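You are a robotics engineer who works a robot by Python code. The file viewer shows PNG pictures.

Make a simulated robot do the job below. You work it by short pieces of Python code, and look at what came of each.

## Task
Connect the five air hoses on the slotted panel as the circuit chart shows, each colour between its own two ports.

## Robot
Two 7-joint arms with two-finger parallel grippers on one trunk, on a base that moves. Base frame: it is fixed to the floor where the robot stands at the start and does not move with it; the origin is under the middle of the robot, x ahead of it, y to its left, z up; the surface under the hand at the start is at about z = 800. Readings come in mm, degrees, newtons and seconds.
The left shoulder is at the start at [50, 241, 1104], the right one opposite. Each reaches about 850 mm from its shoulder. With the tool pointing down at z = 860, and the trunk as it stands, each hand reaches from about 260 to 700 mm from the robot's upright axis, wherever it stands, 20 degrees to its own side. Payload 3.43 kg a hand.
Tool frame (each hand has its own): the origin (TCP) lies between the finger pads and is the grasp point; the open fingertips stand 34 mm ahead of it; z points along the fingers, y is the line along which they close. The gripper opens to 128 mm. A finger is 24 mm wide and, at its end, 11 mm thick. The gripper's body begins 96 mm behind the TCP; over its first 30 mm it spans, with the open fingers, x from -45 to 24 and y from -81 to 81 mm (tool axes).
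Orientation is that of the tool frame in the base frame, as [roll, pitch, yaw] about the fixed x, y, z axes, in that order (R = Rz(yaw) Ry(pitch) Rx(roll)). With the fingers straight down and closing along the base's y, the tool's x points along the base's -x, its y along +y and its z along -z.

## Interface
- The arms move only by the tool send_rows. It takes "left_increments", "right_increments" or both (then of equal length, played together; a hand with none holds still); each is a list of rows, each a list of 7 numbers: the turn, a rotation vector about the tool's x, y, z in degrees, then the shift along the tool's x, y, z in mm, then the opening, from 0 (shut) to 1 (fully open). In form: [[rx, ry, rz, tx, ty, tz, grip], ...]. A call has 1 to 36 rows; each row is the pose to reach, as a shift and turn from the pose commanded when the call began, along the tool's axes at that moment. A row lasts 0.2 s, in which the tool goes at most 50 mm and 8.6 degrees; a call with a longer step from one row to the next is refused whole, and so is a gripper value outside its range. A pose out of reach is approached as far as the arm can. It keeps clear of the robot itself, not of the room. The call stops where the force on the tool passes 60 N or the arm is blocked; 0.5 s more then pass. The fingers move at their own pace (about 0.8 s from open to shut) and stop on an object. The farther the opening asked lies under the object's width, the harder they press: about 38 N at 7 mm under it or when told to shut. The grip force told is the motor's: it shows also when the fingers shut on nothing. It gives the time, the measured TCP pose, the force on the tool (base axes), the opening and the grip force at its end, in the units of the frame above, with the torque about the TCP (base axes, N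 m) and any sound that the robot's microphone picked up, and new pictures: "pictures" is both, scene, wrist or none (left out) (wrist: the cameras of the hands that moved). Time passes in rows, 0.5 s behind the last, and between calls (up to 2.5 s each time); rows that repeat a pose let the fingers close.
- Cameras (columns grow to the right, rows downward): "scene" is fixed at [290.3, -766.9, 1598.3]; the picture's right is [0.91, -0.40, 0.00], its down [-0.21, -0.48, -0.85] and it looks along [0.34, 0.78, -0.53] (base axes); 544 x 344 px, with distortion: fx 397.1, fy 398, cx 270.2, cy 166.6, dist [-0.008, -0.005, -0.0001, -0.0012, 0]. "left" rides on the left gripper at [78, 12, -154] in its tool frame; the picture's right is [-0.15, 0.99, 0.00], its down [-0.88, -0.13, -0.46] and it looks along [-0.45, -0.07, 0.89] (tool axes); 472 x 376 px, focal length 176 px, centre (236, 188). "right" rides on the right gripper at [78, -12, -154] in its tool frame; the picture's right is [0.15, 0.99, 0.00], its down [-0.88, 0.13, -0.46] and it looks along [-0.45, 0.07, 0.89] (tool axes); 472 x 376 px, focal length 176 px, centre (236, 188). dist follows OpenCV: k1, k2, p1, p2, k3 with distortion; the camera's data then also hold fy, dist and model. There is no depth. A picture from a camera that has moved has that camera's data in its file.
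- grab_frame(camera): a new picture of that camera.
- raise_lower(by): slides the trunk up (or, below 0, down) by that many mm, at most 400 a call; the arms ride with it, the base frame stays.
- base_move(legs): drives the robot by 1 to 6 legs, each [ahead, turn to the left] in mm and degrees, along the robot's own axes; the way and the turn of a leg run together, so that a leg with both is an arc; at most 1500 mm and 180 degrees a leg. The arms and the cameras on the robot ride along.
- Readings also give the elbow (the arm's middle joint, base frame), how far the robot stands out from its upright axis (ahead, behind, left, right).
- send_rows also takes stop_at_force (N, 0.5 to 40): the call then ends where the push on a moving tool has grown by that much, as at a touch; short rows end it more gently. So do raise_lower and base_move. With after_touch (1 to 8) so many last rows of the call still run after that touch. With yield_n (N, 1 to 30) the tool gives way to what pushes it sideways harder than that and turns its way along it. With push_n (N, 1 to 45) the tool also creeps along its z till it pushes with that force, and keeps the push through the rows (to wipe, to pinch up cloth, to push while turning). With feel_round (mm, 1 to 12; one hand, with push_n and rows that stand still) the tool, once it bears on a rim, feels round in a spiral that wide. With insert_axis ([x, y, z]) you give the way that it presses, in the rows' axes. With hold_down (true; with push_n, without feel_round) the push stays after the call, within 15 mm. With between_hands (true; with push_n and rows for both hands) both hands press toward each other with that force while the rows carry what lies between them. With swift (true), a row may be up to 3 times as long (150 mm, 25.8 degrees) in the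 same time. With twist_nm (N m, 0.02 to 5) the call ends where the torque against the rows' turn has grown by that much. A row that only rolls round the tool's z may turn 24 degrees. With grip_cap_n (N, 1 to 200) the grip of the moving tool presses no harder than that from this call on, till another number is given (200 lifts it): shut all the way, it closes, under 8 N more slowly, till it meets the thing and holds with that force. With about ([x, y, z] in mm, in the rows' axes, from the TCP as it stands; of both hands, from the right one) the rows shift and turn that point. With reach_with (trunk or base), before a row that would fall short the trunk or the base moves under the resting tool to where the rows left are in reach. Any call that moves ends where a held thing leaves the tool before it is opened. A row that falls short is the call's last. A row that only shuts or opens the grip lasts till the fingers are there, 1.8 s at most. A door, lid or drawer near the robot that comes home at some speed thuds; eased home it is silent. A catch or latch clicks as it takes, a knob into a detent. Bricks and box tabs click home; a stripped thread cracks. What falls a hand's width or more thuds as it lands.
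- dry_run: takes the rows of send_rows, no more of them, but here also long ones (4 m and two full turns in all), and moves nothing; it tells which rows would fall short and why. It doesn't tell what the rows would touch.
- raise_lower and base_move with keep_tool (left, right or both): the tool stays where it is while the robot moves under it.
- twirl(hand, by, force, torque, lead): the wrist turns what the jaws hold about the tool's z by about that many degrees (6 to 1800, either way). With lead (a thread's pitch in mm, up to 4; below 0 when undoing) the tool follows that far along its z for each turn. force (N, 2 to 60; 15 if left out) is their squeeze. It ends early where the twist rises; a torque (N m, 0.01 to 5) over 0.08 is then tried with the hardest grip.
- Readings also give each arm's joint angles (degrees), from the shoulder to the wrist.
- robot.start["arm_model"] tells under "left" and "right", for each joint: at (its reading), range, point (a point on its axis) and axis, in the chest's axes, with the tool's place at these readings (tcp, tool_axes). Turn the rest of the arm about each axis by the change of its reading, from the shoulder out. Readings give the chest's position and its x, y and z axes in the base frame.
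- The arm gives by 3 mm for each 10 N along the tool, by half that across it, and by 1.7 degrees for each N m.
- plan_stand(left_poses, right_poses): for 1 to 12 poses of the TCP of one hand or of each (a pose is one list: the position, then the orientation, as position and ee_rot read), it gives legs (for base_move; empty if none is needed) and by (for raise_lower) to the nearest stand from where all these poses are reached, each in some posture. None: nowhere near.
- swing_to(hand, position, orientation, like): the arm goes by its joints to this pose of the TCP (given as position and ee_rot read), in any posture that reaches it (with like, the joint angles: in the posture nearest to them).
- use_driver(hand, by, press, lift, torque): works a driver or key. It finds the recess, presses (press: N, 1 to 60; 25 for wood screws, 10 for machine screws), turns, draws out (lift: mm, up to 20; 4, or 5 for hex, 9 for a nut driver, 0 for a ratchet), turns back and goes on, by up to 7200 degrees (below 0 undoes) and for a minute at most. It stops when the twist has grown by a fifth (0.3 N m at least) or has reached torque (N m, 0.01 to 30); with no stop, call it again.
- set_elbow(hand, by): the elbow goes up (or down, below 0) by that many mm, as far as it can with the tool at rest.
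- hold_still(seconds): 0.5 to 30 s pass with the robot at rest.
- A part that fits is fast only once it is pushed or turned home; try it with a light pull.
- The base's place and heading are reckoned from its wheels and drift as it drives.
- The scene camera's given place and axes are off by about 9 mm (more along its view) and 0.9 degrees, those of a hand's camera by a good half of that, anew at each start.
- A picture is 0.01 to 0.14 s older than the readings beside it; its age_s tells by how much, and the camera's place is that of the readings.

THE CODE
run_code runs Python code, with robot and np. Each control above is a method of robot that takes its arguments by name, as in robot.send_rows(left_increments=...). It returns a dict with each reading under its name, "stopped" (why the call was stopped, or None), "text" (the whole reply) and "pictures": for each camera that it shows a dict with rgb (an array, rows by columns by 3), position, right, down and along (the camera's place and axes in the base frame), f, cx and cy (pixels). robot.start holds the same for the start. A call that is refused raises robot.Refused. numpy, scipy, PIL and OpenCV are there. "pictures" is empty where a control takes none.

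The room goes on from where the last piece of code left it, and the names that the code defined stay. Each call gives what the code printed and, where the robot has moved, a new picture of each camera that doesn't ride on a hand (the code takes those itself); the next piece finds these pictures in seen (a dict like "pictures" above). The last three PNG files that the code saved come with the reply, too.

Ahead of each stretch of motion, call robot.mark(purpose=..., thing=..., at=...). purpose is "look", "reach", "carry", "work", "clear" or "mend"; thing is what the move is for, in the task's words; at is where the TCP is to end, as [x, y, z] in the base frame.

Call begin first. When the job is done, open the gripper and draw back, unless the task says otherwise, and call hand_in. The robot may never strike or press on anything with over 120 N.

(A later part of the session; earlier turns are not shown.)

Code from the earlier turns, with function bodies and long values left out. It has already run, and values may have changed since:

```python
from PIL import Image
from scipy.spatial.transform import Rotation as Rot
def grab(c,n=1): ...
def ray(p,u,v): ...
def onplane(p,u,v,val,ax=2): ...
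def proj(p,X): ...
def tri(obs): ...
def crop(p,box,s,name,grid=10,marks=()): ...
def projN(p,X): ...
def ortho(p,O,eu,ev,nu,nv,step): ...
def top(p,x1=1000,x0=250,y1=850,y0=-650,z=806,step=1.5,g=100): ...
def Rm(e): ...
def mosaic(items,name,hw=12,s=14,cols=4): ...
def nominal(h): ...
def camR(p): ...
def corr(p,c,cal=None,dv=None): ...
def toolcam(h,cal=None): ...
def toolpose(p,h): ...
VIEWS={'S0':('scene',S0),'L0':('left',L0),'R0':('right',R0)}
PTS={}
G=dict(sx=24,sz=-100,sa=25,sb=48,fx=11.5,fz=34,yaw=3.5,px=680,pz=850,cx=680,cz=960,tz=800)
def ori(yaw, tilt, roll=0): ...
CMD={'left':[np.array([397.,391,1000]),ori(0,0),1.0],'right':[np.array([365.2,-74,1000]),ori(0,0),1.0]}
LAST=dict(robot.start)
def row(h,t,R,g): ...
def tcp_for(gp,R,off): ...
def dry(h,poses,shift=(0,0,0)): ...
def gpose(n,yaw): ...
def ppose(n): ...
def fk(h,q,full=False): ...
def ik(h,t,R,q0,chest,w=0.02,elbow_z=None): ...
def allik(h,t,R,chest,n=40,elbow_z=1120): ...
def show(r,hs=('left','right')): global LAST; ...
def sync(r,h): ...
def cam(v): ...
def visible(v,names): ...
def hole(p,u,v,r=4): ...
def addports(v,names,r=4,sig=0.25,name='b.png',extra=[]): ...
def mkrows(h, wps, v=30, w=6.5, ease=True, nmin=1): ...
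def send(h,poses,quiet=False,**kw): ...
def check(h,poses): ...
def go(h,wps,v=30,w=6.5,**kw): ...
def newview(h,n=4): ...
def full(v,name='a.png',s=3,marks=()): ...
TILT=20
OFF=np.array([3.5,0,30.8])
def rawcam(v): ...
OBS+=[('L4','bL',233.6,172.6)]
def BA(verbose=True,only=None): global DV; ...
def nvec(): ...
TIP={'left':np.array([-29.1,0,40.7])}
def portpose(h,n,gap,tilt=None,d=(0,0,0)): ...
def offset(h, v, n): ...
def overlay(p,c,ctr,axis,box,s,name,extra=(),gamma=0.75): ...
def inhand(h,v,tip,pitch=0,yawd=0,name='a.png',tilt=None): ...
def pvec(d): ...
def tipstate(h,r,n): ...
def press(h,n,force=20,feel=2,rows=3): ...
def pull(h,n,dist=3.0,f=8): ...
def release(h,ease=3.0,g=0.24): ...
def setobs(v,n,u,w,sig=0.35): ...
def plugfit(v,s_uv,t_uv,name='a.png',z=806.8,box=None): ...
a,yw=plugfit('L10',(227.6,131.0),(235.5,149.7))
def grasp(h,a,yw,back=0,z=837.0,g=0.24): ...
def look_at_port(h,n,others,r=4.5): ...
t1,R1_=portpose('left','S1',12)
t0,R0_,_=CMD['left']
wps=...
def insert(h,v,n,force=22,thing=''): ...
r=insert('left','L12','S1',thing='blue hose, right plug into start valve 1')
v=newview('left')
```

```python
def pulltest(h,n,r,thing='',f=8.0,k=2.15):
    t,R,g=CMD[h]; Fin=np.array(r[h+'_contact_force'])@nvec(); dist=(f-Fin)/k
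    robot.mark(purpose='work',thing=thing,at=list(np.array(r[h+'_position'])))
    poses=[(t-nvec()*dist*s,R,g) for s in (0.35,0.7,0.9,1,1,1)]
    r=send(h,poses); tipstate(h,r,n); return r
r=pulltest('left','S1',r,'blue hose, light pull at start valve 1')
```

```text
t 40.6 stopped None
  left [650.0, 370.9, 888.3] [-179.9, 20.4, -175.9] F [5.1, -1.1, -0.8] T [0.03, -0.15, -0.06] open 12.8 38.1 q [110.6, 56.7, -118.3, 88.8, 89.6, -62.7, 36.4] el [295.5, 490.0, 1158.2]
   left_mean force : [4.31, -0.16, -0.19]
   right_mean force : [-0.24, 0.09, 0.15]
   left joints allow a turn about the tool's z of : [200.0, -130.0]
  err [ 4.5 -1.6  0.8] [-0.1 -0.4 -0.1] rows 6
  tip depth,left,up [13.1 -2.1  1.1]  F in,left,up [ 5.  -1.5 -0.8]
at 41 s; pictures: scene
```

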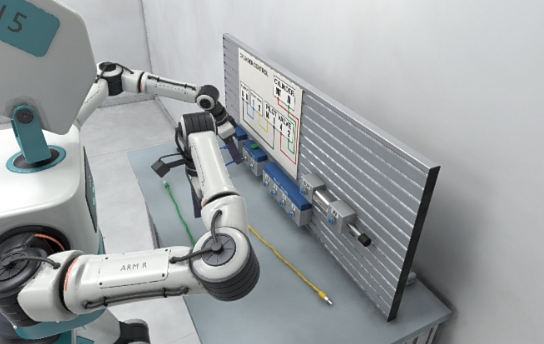

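```python
def resync(h,r=None,v=None):
    r=r or LAST
    t=np.array(r[h+'_position'],float); R=Rm(r[h+'_ee_rot'])
    if v is not None:
        t2,R2_=toolpose(VIEWS[v][1],h); t=(t+t2)/2; R=Rot.from_matrix(np.array([R,R2_])).mean().as_matrix()
    CMD[h][0]=(2*t+CMD[h][0])/3; CMD[h][1]=Rot.from_matrix(np.array([R,R,R,CMD[h][1]])).mean().as_matrix()
def go2(wl,wr,v=30,w=6.5):
    pl=mkrows('left',wl,v,w); pr=mkrows('right',wr,v,w); n=max(len(pl),len(pr))
    pl=mkrows('left',wl,v,w,nmin=n); pr=mkrows('right',wr,v,w,nmin=n); assert len(pl)==len(pr)<=36,(len(pl),len(pr))
    kw=dict(left_increments=[row('left',*p) for p in pl],right_increments=[row('right',*p) for p in pr])
    d=robot.dry_run(**kw); assert 'every row is in reach' in d['text'], d['text']
    r=robot.send_rows(**kw); show(r)
    for h,p in(('left',pl),('right',pr)):
        CMD[h]=[np.array(p[-1][0]),p[-1][1],p[-1][2]]; print('  err',(np.array(r[h+'_position'])-CMD[h][0]).round(1))
        if r['stopped']: sync(r,h)
    return r
robot.mark(purpose='clear',thing='blue hose, right plug',at=list(CMD['left'][0]+[-15,0,50]))
r=release('left',2.2); show(r,('left',)); resync('left',r)
t0,R0_,_=CMD['left']
R=ori(105,TILT); t=tcp_for([588,125,807+50],R,OFF)
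wl=[(t0+[-10,0,38],R0_,0.24),(np.array([600,240,935]),ori(55,TILT),0.24),(t,R,0.24)]
wr=[(np.array([420,-280,1090]),ori(-55,25),0.6),(np.array([330,-520,1150]),ori(-115,48),0.26)]
robot.mark(purpose='reach',thing='yellow hose, left plug',at=list(tcp_for([587,129,807],R,OFF)))
r=go2(wl,wr)
v=newview('left'); print(v); full(v); resync('left',r,v)
v=newview('right'); print(v); resync('right',r,v)
Image.fromarray(VIEWS[v][1]['rgb'][::-1,::-1]).resize((1416,1128),Image.BICUBIC).save('b.png')
```

```text
t 41.9 stopped None
  left [648.4, 372.6, 890.3] [179.9, 19.9, -175.9] F [0.2, -0.1, 1.1] T [-0.02, 0.05, 0.02] open 31.0 0.2 q [110.6, 56.4, -118.2, 88.5, 89.8, -63.2, 36.1] el [298.0, 489.8, 1159.3]
   left_mean force : [-0.3, 0.28, -0.44]
   right_mean force : [0.05, -0.07, -0.13]
   left joints allow a turn about the tool's z of : [200.0, -130.0]
Traceback (most recent call last):
  File "code38", line 25, in <module>
    r=go2(wl,wr)
  File "code38", line 12, in go2
    d=robot.dry_run(**kw); assert 'every row is in reach' in d['text'], d['text']
                                  ^^^^^^^^^^^^^^^^^^^^^^^^^^^^^^^^^^^^
AssertionError: right hand would fall short: row 16, 17, 18, 19, 20, 21 (row 16: joint 1, 6 at its end (1 is at the shoulder); short by 25.0 mm and 6.0 degrees; another posture of the arm reaches the last pose; with reach_with the robot looks for a place from which the rows are in reach)
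at 42 s; pictures: scene
```

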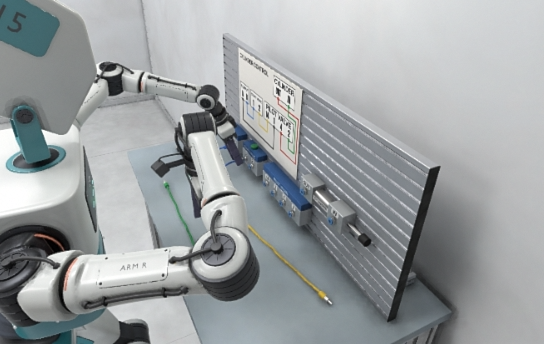

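```python
for t,yw,tl in [((400,-600,1080),-100,50),((380,-620,1120),-110,55),((430,-600,1120),-100,55),((350,-620,1080),-120,55),((420,-560,1100),-90,50),((330,-640,1100),-130,60)]:
    t=np.array(t,float); wr=[(np.array([470,-330,1050]),ori(yw*0.4,22),0.6),(t,ori(yw,tl),0.26)]
    pr=mkrows('right',wr); print(t,yw,tl,len(pr),check('right',pr))
    R=ori(yw,tl); print('   cam',(t+R@[78,-11.5,-154]).round(0), ik('right',t,R,np.array([100,40,-100,90,-80,80,-170.]),np.array([70,0,1103.]))[0].round(0))
```

```text
right hand would fall short: row 18, 19, 20, 21 (row 18: joint 3, 6 at its end (1 is at the shoulder); short by 23.0 mm and 5.0 degrees; another posture of the arm reaches the last pose; with reach_with the robot looks for a place from which the rows are in reach)
[ 400. -600. 1080.] -100 50 21 False
   cam [ 418. -432. 1119.] [ 156.   71. -146.  101. -116.  114.  -72.]
right hand would fall short: row 17, 18, 19, 20, 21, 22 (row 17: joint 3, 6 at its end (1 is at the shoulder); short by 10.0 mm and 2.0 degrees; another posture of the arm reaches the last pose; with reach_with the robot looks for a place from which the rows are in reach)
[ 380. -620. 1120.] -110 55 22 False
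   cam [ 428. -455. 1144.] [ 155.   66. -146.   88. -117.  114.  -75.]
right hand would fall short: row 18, 19, 20, 21 (row 18: joint 3, 6 at its end (1 is at the shoulder); short by 7.0 mm and 2.0 degrees; another posture of the arm reaches the last pose; with reach_with the robot looks for a place from which the rows are in reach)
[ 430. -600. 1120.] -100 55 21 False
   cam [ 448. -430. 1144.] [ 156.   64. -146.   97. -115.  114.  -74.]
right hand would fall short: row 17, 18, 19, 20, 21, 22, 23 (row 17: joint 3, 6 at its end (1 is at the shoulder); short by 8.0 mm and 2.0 degrees; another posture of the arm reaches the last pose; with reach_with the robot looks for a place from which the rows are in reach)
[ 350. -620. 1080.] -120 55 23 False
   cam [ 425. -466. 1104.] [ 147.   68. -146.   84. -115.  114.  -64.]
right hand would fall short: row 18, 19, 20 (row 18: joint 3, 6 at its end (1 is at the shoulder); short by 14.0 mm and 3.0 degrees; another posture of the arm reaches the last pose; with reach_with the robot looks for a place from which the rows are in reach)
[ 420. -560. 1100.] -90 50 20 False
   cam [ 408. -392. 1139.] [ 161.   68. -146.  109. -111.  114.  -73.]
right hand would fall short: row 17, 18, 19, 20, 21, 22, 23, 24 (row 17: joint 3, 6 at its end (1 is at the shoulder); short by 17.0 mm and 4.0 degrees; another posture of the arm reaches the last pose; with reach_with the robot looks for a place from which the rows are in reach)
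[ 330. -640. 1100.] -130 60 24 False
   cam [ 432. -501. 1109.] [ 141.   64. -146.   68. -117.  114.  -69.]
at 42 s; pictures: scene
```

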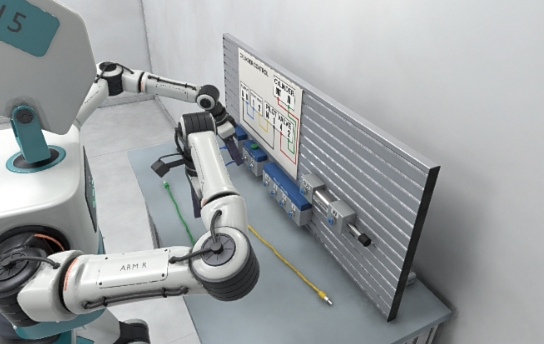

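```python
for t,yw,tl in [((400,-720,1080),-110,40),((380,-700,1100),-120,35),((350,-700,1100),-130,40),((330,-720,1120),-130,45),((400,-650,1080),-120,30),((300,-720,1080),-140,45)]:
    t=np.array(t,float); wr=[(np.array([480,-380,1040]),ori(yw*0.45,15),0.6),(t,ori(yw,tl),0.26)]
    pr=mkrows('right',wr,v=35,w=7); print(t,yw,tl,len(pr),check('right',pr))
    R=ori(yw,tl); q,e,el=ik('right',t,R,np.array([100,40,-100,90,-80,80,-70.]),np.array([70,0,1103.])); print('   cam',(t+R@[78,-11.5,-154]).round(0), q.round(0),el.round(0))
```

```text
[ 400. -720. 1080.] -110 40 21 True
   cam [ 443. -567. 1148.] [ 154.   78. -137.   78. -124.  114.  -89.] [ 168. -541. 1168.]
right hand would fall short: row 18, 19, 20, 21 (row 18: joint 3, 6 at its end (1 is at the shoulder); short by 31.0 mm and 6.0 degrees; another posture of the arm reaches the last pose; with reach_with the robot looks for a place from which the rows are in reach)
[ 380. -700. 1100.] -120 35 21 False
   cam [ 446. -562. 1181.] [ 158.   70. -146.   68. -111.  114.  -82.] [ 181. -528. 1206.]
right hand would fall short: row 17, 18, 19, 20, 21, 22 (row 17: joint 3, 6 at its end (1 is at the shoulder); short by 18.0 mm and 4.0 degrees; another posture of the arm reaches the last pose; with reach_with the robot looks for a place from which the rows are in reach)
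[ 350. -700. 1100.] -130 40 22 False
   cam [ 443. -571. 1168.] [ 151.   67. -146.   60. -112.  114.  -78.] [ 198. -522. 1210.]
right hand would fall short: row 16, 17, 18, 19, 20, 21, 22 (row 16: joint 3, 6 at its end (1 is at the shoulder); short by 8.0 mm and 1.0 degrees; another posture of the arm reaches the last pose; with reach_with the robot looks for a place from which the rows are in reach)
[ 330. -720. 1120.] -130 45 22 False
   cam [ 427. -587. 1174.] [ 151.   66. -146.   56. -118.  114.  -85.] [ 200. -520. 1213.]
right hand would fall short: row 19, 20, 21 (row 19: joint 3, 6 at its end (1 is at the shoulder); short by 22.0 mm and 5.0 degrees; another posture of the arm reaches the last pose; with reach_with the robot looks for a place from which the rows are in reach)
[ 400. -650. 1080.] -120 30 21 False
   cam [ 462. -519. 1174.] [ 157.   69. -146.   76. -102.  114.  -72.] [ 183. -527. 1207.]
right hand would fall short: row 17, 18, 19, 20, 21, 22, 23 (row 17: joint 3, 6 at its end (1 is at the shoulder); short by 33.0 mm and 7.0 degrees; another posture of the arm reaches the last pose; with reach_with the robot looks for a place from which the rows are in reach)
[ 300. -720. 1080.] -140 45 23 False
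   cam [ 418. -606. 1134.] [ 144.   68. -146.   50. -116.  114.  -78.] [ 207. -525. 1195.]
at 42 s; pictures: scene
```

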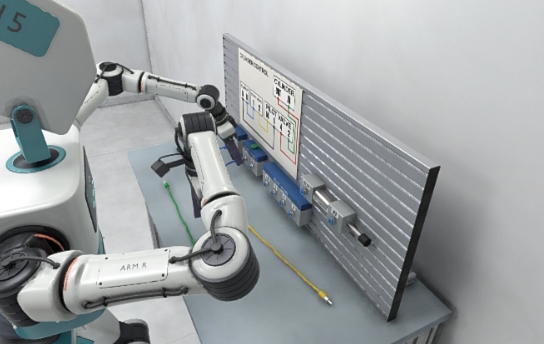

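```python
wr=[(np.array([480,-380,1040]),ori(-50,17),0.6),(np.array([400,-730,1080.]),ori(-108,45),0.26)]
robot.mark(purpose='reach',thing='yellow hose, left plug (right hand looks for the red hose)',at=list(tcp_for([587,129,807],ori(105,TILT),OFF)))
r=go2(wl,wr,v=35,w=7)
v=newview('left'); print(v); full(v); resync('left',r,v)
v=newview('right'); print(v); resync('right',r,v)
Image.fromarray(VIEWS[v][1]['rgb'][::-1,::-1]).resize((1416,1128),Image.BICUBIC).save('b.png')
```

```text
t 46.8 stopped None
  left [589.4, 119.0, 887.8] [-179.9, 20.2, -74.9] F [0.8, -0.9, -0.5] T [0.02, 0.02, 0.0] open 31.0 0.0 q [106.0, 7.2, -116.2, 67.1, 107.3, -94.0, 158.7] el [423.0, 260.0, 1177.9]
  right [398.8, -731.0, 1080.8] [-180.0, 45.0, 71.9] F [-0.4, 0.7, 0.6] T [0.03, 0.0, 0.03] open 37.9 0.1 q [147.5, 80.3, -129.9, 80.9, -132.4, 114.4, -92.0] el [166.7, -542.6, 1150.9]
   left joints allow a turn about the tool's z of : [330.0, -10.0]
   right joints allow a turn about the tool's z of : [260.0, -80.0]
  err [-0.5  1.   0.7]
  err [-1.2 -1.   0.8]
L14
R2
at 47 s; pictures: scene, a.png, b.png
```

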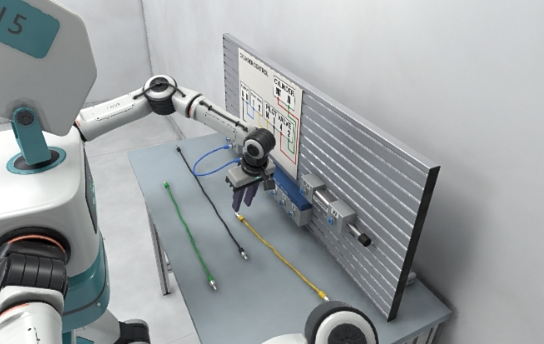

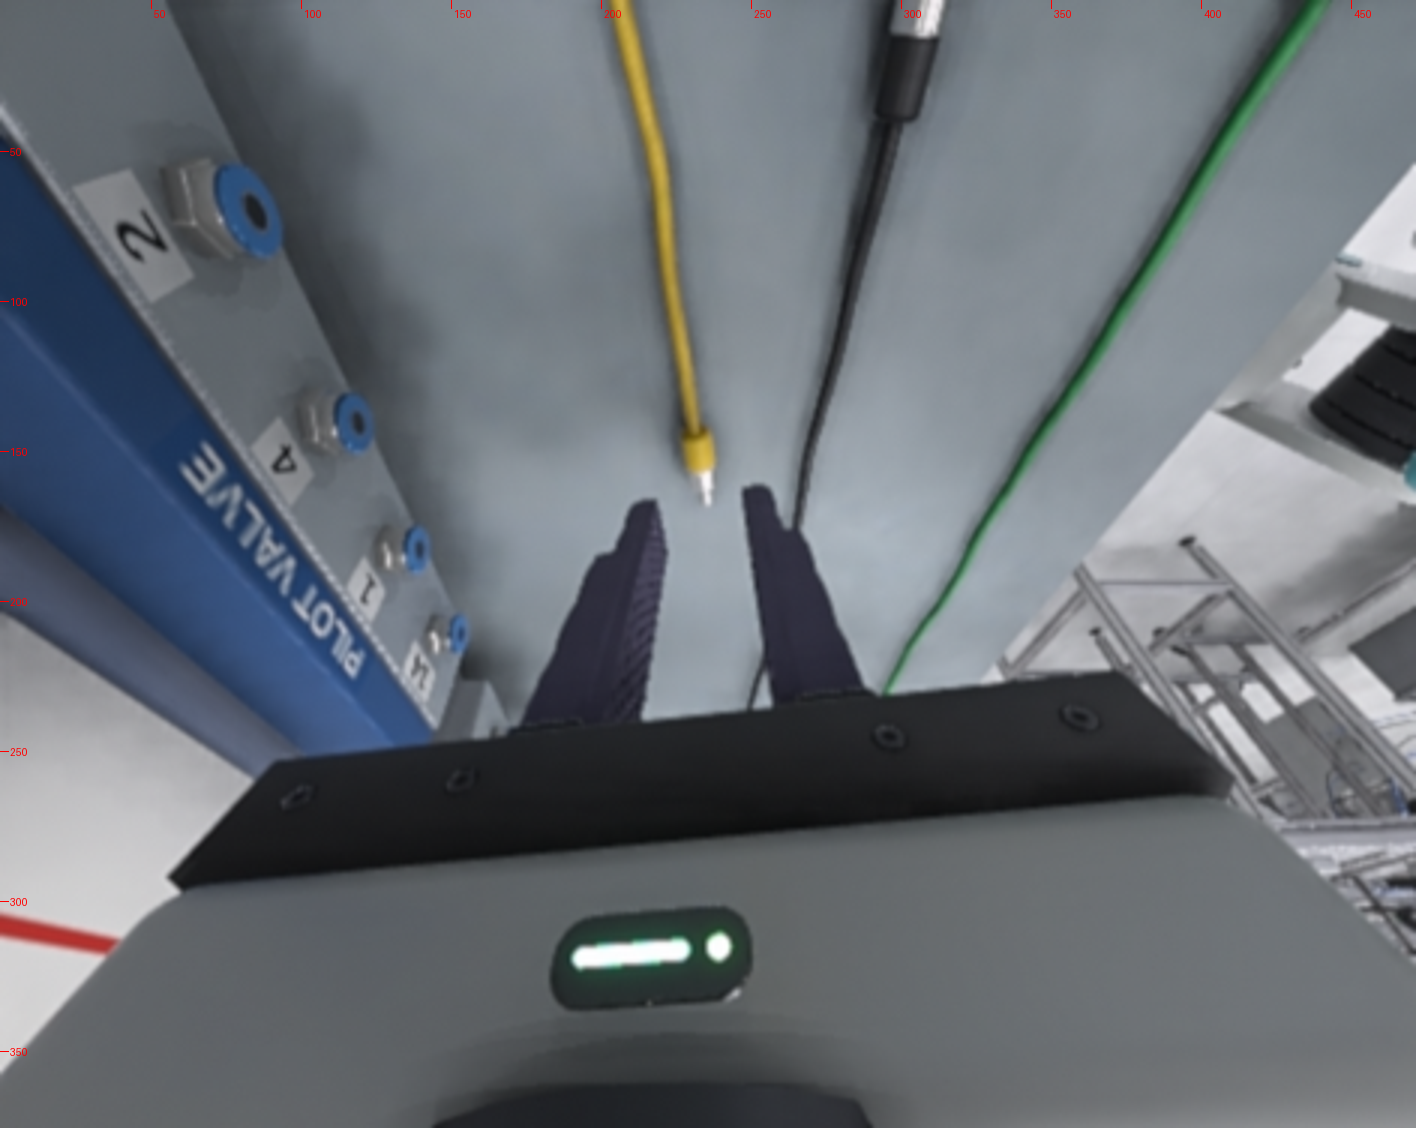

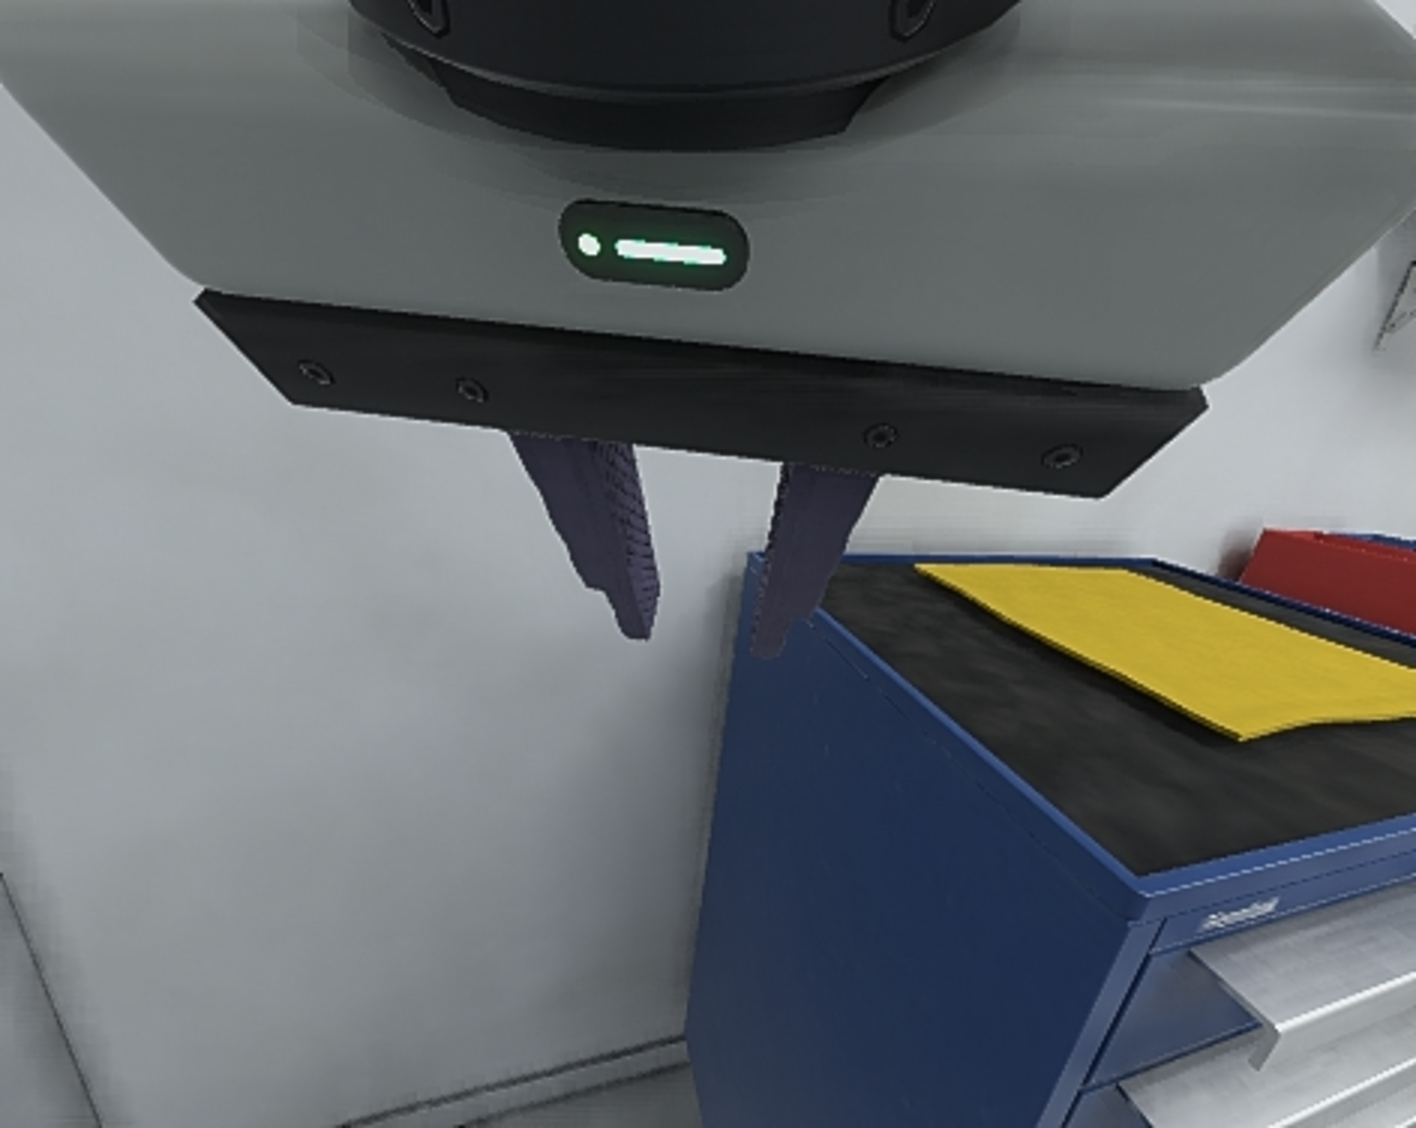

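```python
addports('L14',['P14','P1','P4','P2'],r=5)
BA(only=['P2','P4','P1','P14'])
a,yw=plugfit('L14',(232.7,149.3),(235.3,167.3))
S1_=grab('scene',6); crop(S1_,(110,110,400,344),5,'c.png',grid=20)
```

```text
P14 pred-meas [-0.4 -0.8]
P1 pred-meas [-0.5 -0.9]
P4 pred-meas [-0.8 -1.2]
P2 pred-meas [-1.3 -2. ]
  res left f-- [0.9 0.2]
cost 43.8 {'left': array([ 1.4 ,  1.55, -1.55, -0.17,  0.17, -0.29]), 'right': array([-1.67,  6.42, -4.63, -0.3 ,  0.2 , -0.1 ]), 'scene': array([-0.24,  3.82, 10.37, -0.64, -0.35, -1.67])}
{'sx': (23.83, 0.99), 'sz': (-106.12, 1.12), 'sa': (28.49, 0.49), 'sb': (51.93, 0.89), 'fx': (11.32, 0.17), 'fz': (32.64, 0.74), 'yaw': (4.14, 0.11), 'px': (706.6, 0.66), 'pz': (859.38, 0.69), 'cx': (707.85, 1.09), 'cz': (973.08, 0.93), 'tz': (799.99, 0.45), 'dx': (0.85, 0.92), 'dy': (0.8, 0.91), 'dth': (0.01, 0.09)}
P2 [703.6  40.4 859.3] [0.6 0.7 0.7]
P4 [699.7  96.1 859.3] [0.5 0.6 0.7]
P1 [695.7 151.8 859.4] [0.5 0.6 0.7]
P14 [691.6 207.5 859.4] [0.5 0.5 0.7]
sleeve [587.1 131.7 806.8] len 32.3 yaw 103.6
at 47 s; pictures: b.png, a.png, c.png
```

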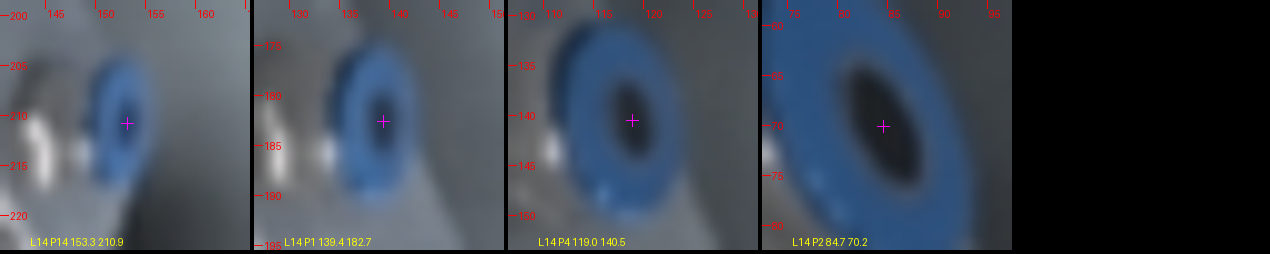

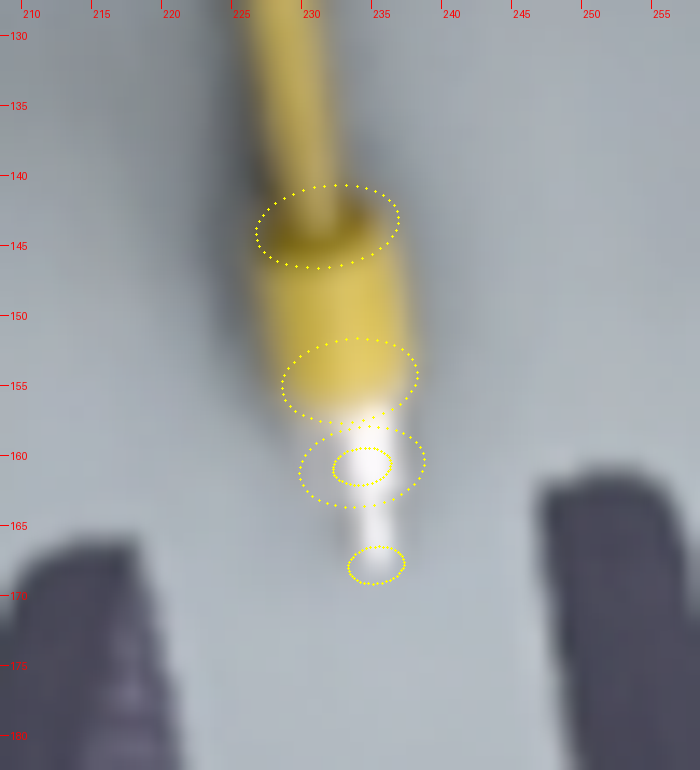

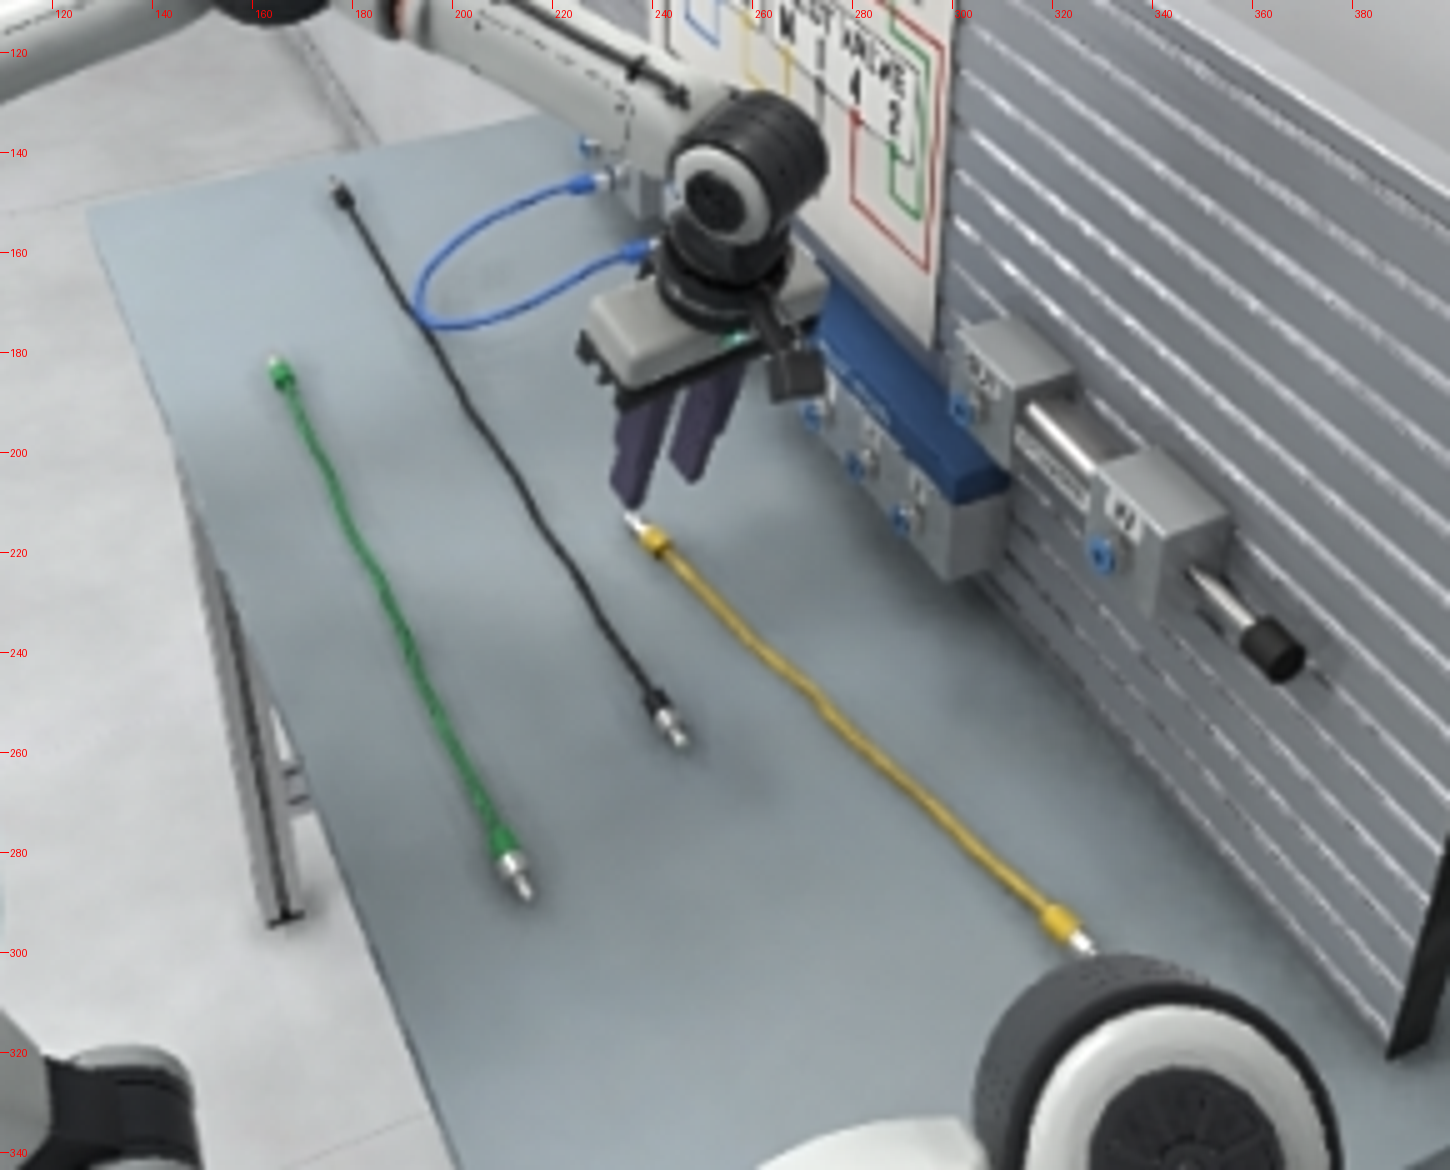

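```python
def syncview(h,v):
    c=cam(v); tcm=toolcam(h); Rt=camR(c)@camR(tcm).T; CMD[h][0]=c['position']-Rt@tcm['position']; CMD[h][1]=Rt
syncview('left','L14')
robot.mark(purpose='reach',thing='yellow hose, left plug',at=[float(a[0]),float(a[1]),837])
r=grasp('left',a,yw,back=1.0)
v=newview('left'); print(v); resync('left',r,v)
TIP['left']=np.array([-30.0,-0.7,41.0]); inhand('left',v,TIP['left'],name='c.png')
assert 11.5<r['left_opening']<14
t1,R1_=portpose('left','S2',12,d=(0,0,1.2)); t0,R0_,_=CMD['left']
robot.mark(purpose='carry',thing='yellow hose, left plug to start valve 2',at=list(portpose('left','S2',-13)[0]))
wps=[(t0+[-1,8,30],ori(100,TILT),0),(np.array([598,232,895]),ori(58,TILT),0),(t1+[-14,-20,3],ori(14,TILT),0),(t1,R1_,0)]
r=go('left',wps,v=25,w=6.5)
v,d=look_at_port('left','S2',['A','P14','P1','P4','P2'])
inhand('left',v,TIP['left']); full(v,'b.png')
```

```text
t 49.0 stopped None
  left [589.2, 123.5, 835.8] [179.8, 19.9, -76.3] F [-0.8, 0.5, -0.1] T [-0.02, 0.01, -0.02] open 12.8 38.0 q [101.5, 7.5, -119.0, 68.3, 104.7, -88.3, 159.0] el [426.1, 265.1, 1152.4]
   left_mean force : [-0.14, -0.24, -0.12]
   right_mean force : [0.29, 0.2, -0.07]
   left joints allow a turn about the tool's z of : [330.0, -10.0]
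  err [ 0.2 -0.2 -1.2] [-0.1  0.2  0.1] rows 8
L15
t 53.2 stopped None
  left [629.8, 315.1, 888.1] [-179.9, 20.5, -176.1] F [-0.1, -0.7, -0.4] T [-0.01, 0.04, 0.02] open 12.8 37.9 q [114.1, 53.1, -121.7, 97.4, 87.5, -62.2, 48.1] el [307.3, 477.3, 1177.5]
   left joints allow a turn about the tool's z of : [220.0, -120.0]
  err [ 0.5 -2.2 -0.7] [-0.1 -0.5 -0.3] rows 18
L16
A pred-meas [-0.2  0.6]
P14 pred-meas [0.1 0.8]
P1 pred-meas [0.1 0.8]
P4 pred-meas [0.1 0.9]
P2 pred-meas [0.1 0.8]
offset in,left,up [11.6  1.6 -0.6] dv [ 0.5  0.   0.4 -0.  -0.   0. ]
at 53 s; pictures: scene, c.png, a.png, b.png
```

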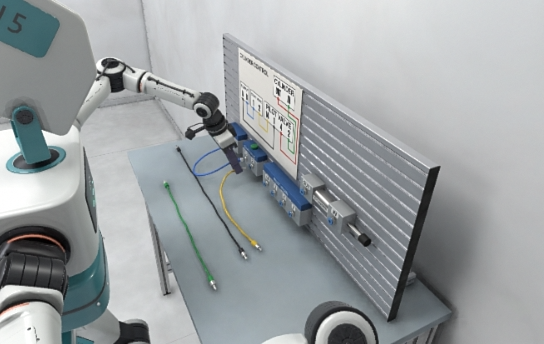

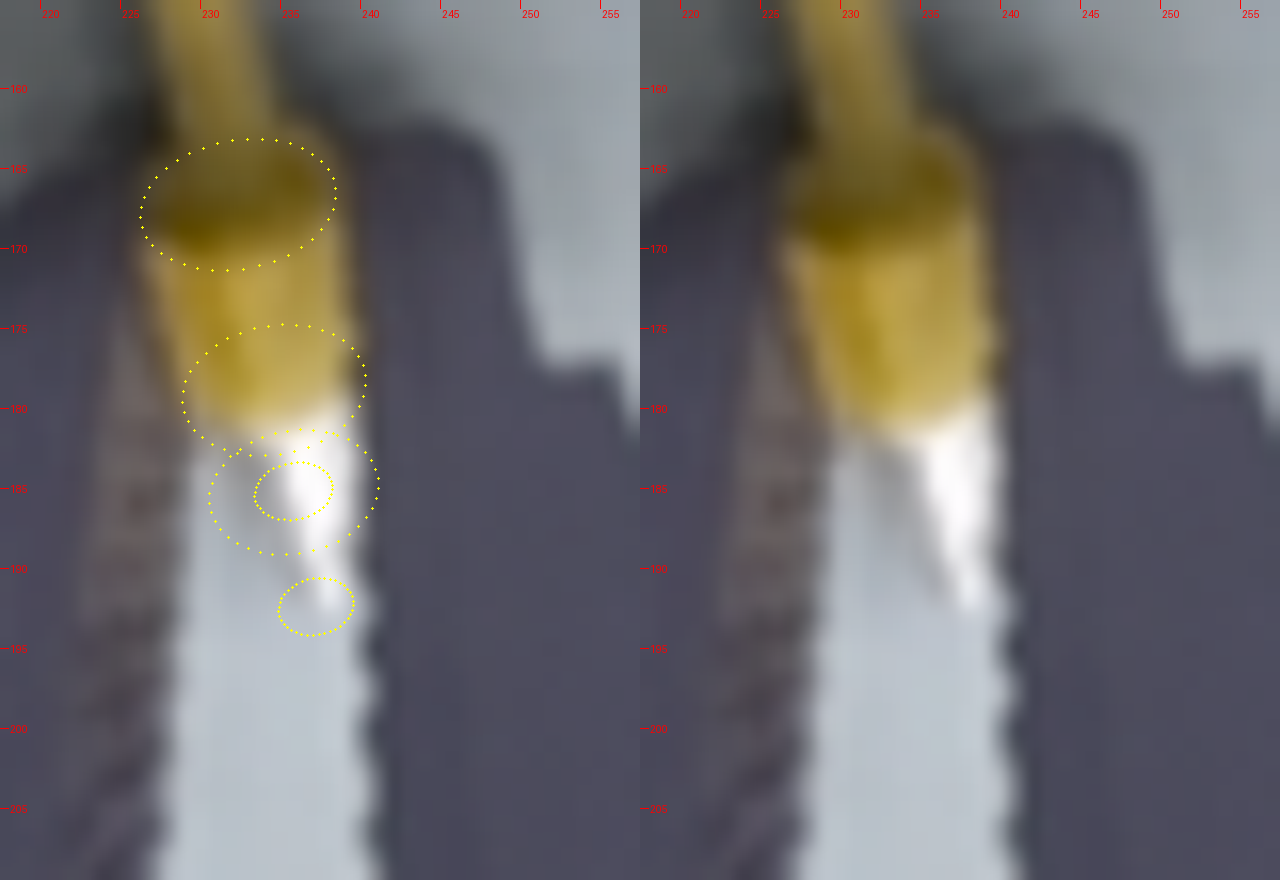

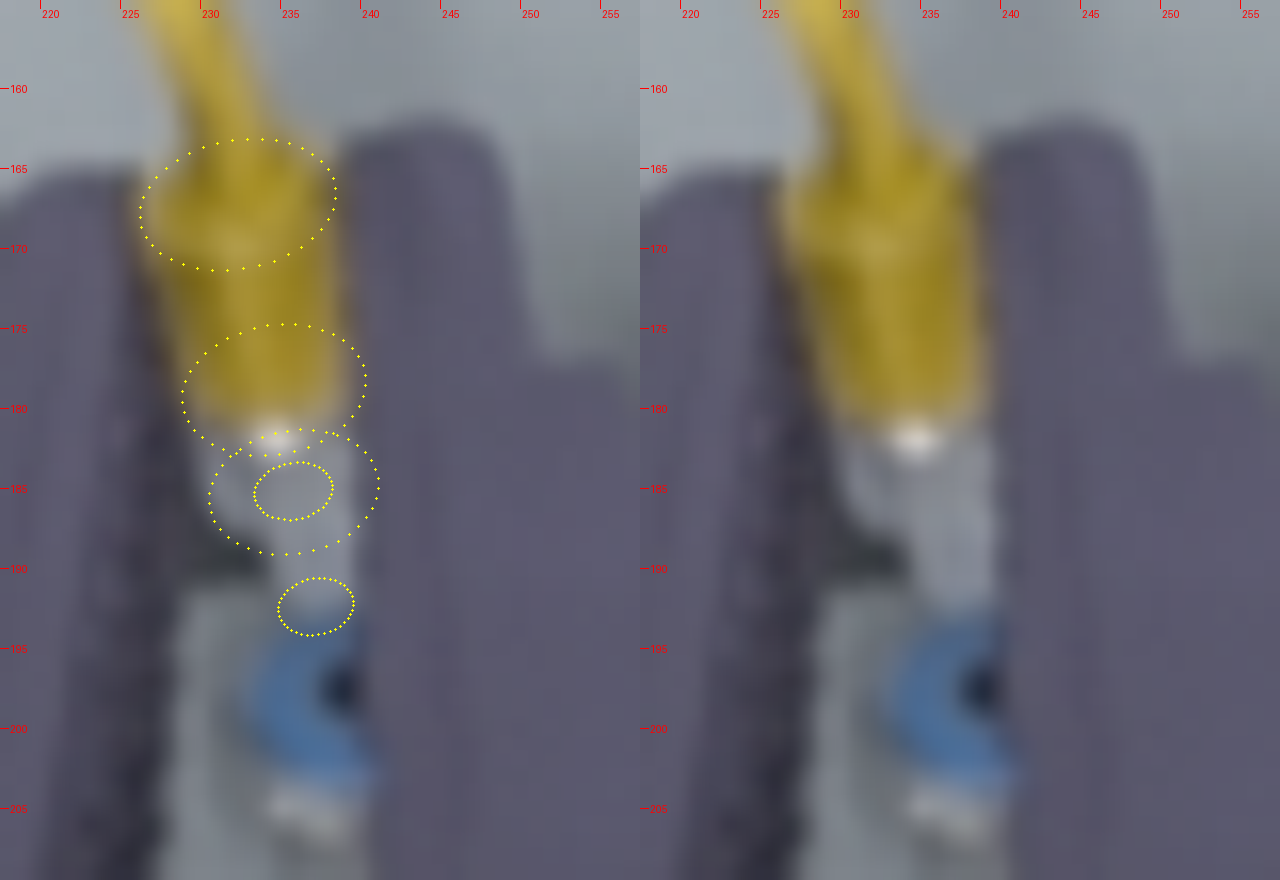

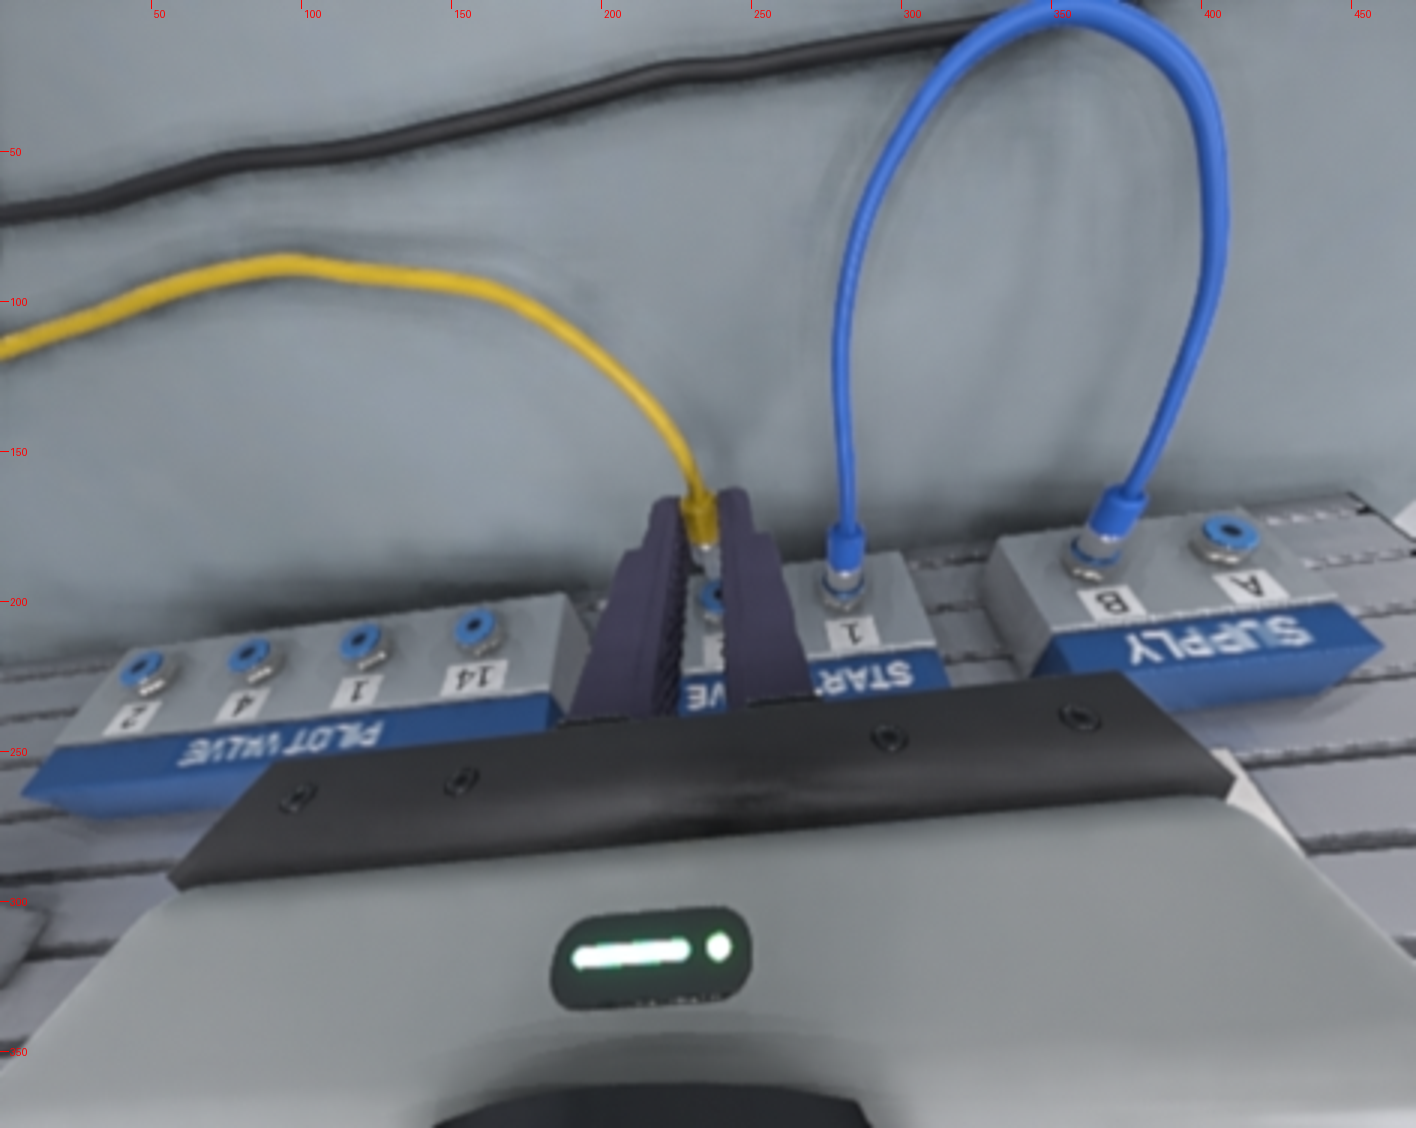

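```python
def insert(h,v,n,force=24,thing='',up=1.0):
    d,tt,Rt=offset(h,v,n)
    CMD[h][0]=tt.copy(); CMD[h][1]=Rt.copy()
    R=ori(G['yaw'],TILT); base=PTS[n]-R@TIP[h]+[0,0,up]
    robot.mark(purpose='work',thing=thing,at=list(base+nvec()*13))
    ss=[s for s in (-8,-4.5) if s>-d[0]+1.5]+list(np.linspace(-2,22,11))
    r=send(h,[(base+nvec()*s,R,0) for s in ss],stop_at_force=force); tipstate(h,r,n); return r
TIP['left']=np.array([-29.2,-0.7,40.7])
r=insert('left','L16','S2',thing='yellow hose, left plug into start valve 2')
if 'snap' in str(r.get('heard')) and not r['stopped']:
    r=pulltest('left','S2',r,'yellow hose, light pull at start valve 2',k=1.95)
v=newview('left'); print(v); inhand('left',v,TIP['left'])
S_=grab('scene',6); crop(S_,(200,190,300,280),10,'b.png',grid=10)
```

```text
t 56.1 stopped None
  left [656.6, 317.0, 889.8] [-179.8, 18.9, -175.9] F [-18.2, -2.5, 4.8] T [-0.07, 0.27, -0.04] open 12.8 38.1 q [111.0, 48.6, -119.4, 87.8, 91.7, -63.1, 42.5] el [328.5, 461.9, 1171.9]
   left joints allow a turn about the tool's z of : [210.0, -130.0]
   heard : snap
  err [-7.4 -2.9  1.3] [-0.3  1.1 -0.1] rows 13
  tip depth,left,up [13.8 -2.5  1.5]  F in,left,up [-18.3  -1.2   4.8]
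t 57.4 stopped None
  left [653.9, 318.6, 889.8] [-179.8, 20.5, -175.8] F [8.5, -0.5, -0.8] T [-0.01, -0.2, -0.06] open 12.8 37.5 q [111.5, 50.2, -119.6, 90.8, 89.2, -62.0, 44.8] el [320.0, 469.4, 1171.0]
   left_mean force : [8.97, -0.65, -1.87]
   right_mean force : [0.29, 0.36, -0.44]
   left joints allow a turn about the tool's z of : [210.0, -120.0]
  err [ 3.4 -0.3  1.3] [-0.2 -0.5 -0. ] rows 6
  tip depth,left,up [12.1 -0.6  2.7]  F in,left,up [ 8.4 -1.1 -0.8]
L17
at 57 s; pictures: scene, a.png, b.png
```

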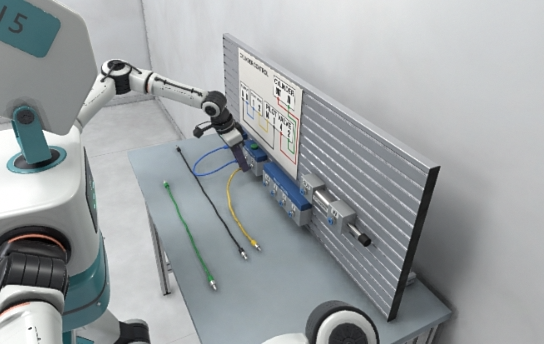

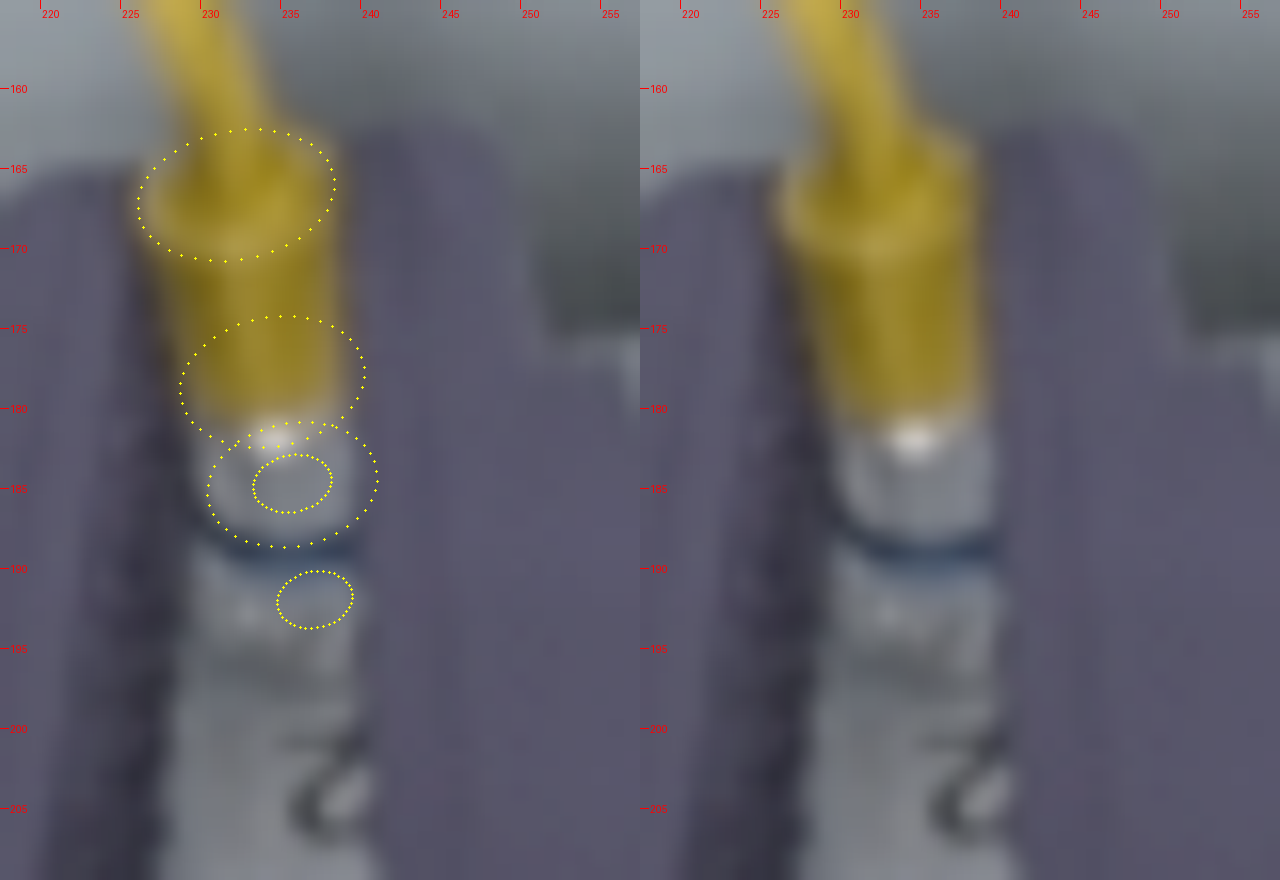

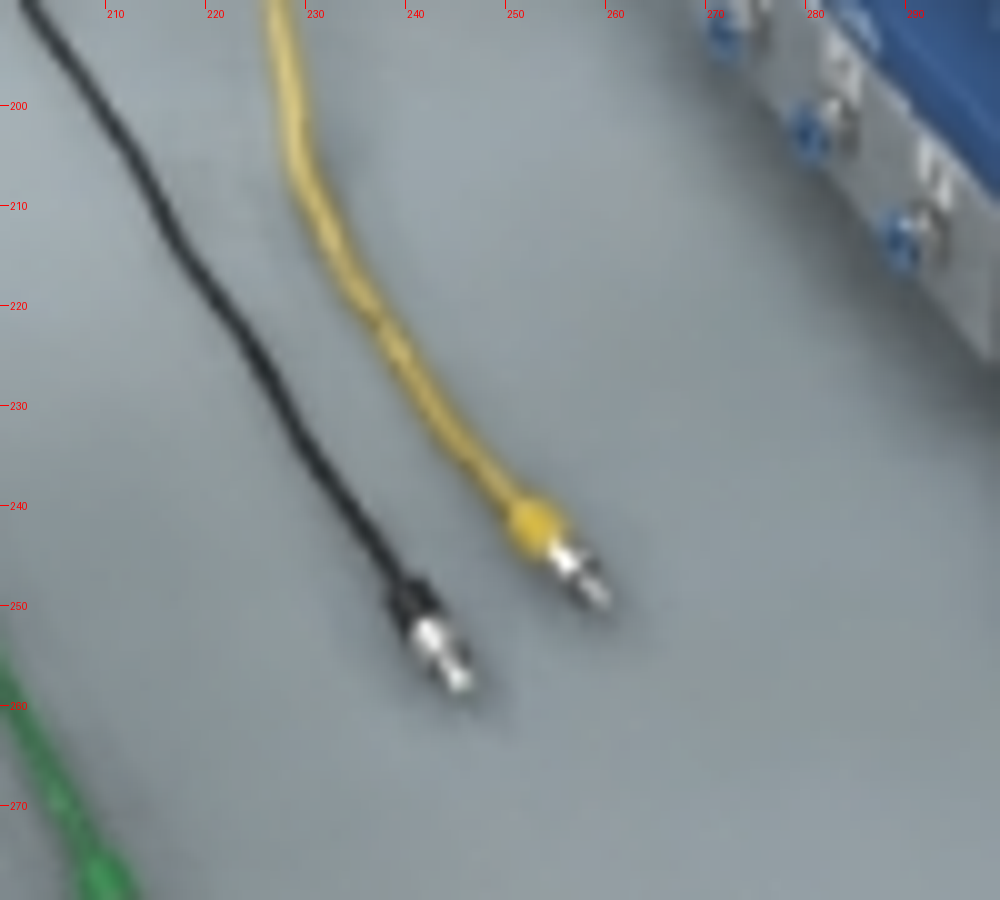

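```python
def sceneplug(s_uv,t_uv):
    c=cam('S0'); a=onplane(c,*s_uv,806.8); b=onplane(c,*t_uv,806.8); yw=np.degrees(np.arctan2(b[1]-a[1],b[0]-a[0])); print('scene plug',a.round(1),round(yw,1),np.linalg.norm(b-a).round(1)); return a,yw
def hoverpose(a,yw,hz=45):
    R=ori(yw,TILT); e=np.array([np.cos(np.radians(yw)),np.sin(np.radians(yw)),0]); return tcp_for(a-e*8+[0,0,hz],R,OFF),R
a,yw=sceneplug((253.0,242.2),(259.6,249.5))
robot.mark(purpose='clear',thing='yellow hose, left plug',at=list(CMD['left'][0]+[-10,0,40]))
r=release('left',3.8); resync('left',r)
t0,R0_,_=CMD['left']; t,R=hoverpose(a,yw)
robot.mark(purpose='reach',thing='yellow hose, right plug',at=list(tcp_for(a,R,OFF)))
r=go('left',[(t0+[-10,0,36],R0_,0.24),((t0+t)/2+[-5,0,45],ori(yw/2,TILT),0.24),(t,R,0.24)],v=35,w=7)
v=newview('left'); print(v); full(v); resync('left',r,v)
c=rawcam(v); e=np.array([np.cos(np.radians(yw)),np.sin(np.radians(yw)),0]); print(proj(c,a),proj(c,a+33*e)); crop(VIEWS[v][1],(205,125,260,185),14,'b.png',grid=5)
```

```text
scene plug [584.2  18.8 806.8] -78.6 34.4
t 62.1 stopped None
  left [579.6, 33.3, 884.0] [179.9, 20.1, 101.2] F [0.4, -0.3, -0.2] T [0.04, 0.0, -0.02] open 30.9 0.0 q [101.6, 26.3, -105.8, 89.7, 107.4, -60.6, -20.1] el [402.1, 359.6, 1155.7]
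   left joints allow a turn about the tool's z of : [150.0, -220.0]
  err [-1.6 -0.5  2.1] [-0.1 -0.1 -0.2] rows 15
L18
[235.15080759 151.96518641] [238.22358968 170.27407341]
at 62 s; pictures: scene, a.png, b.png
```

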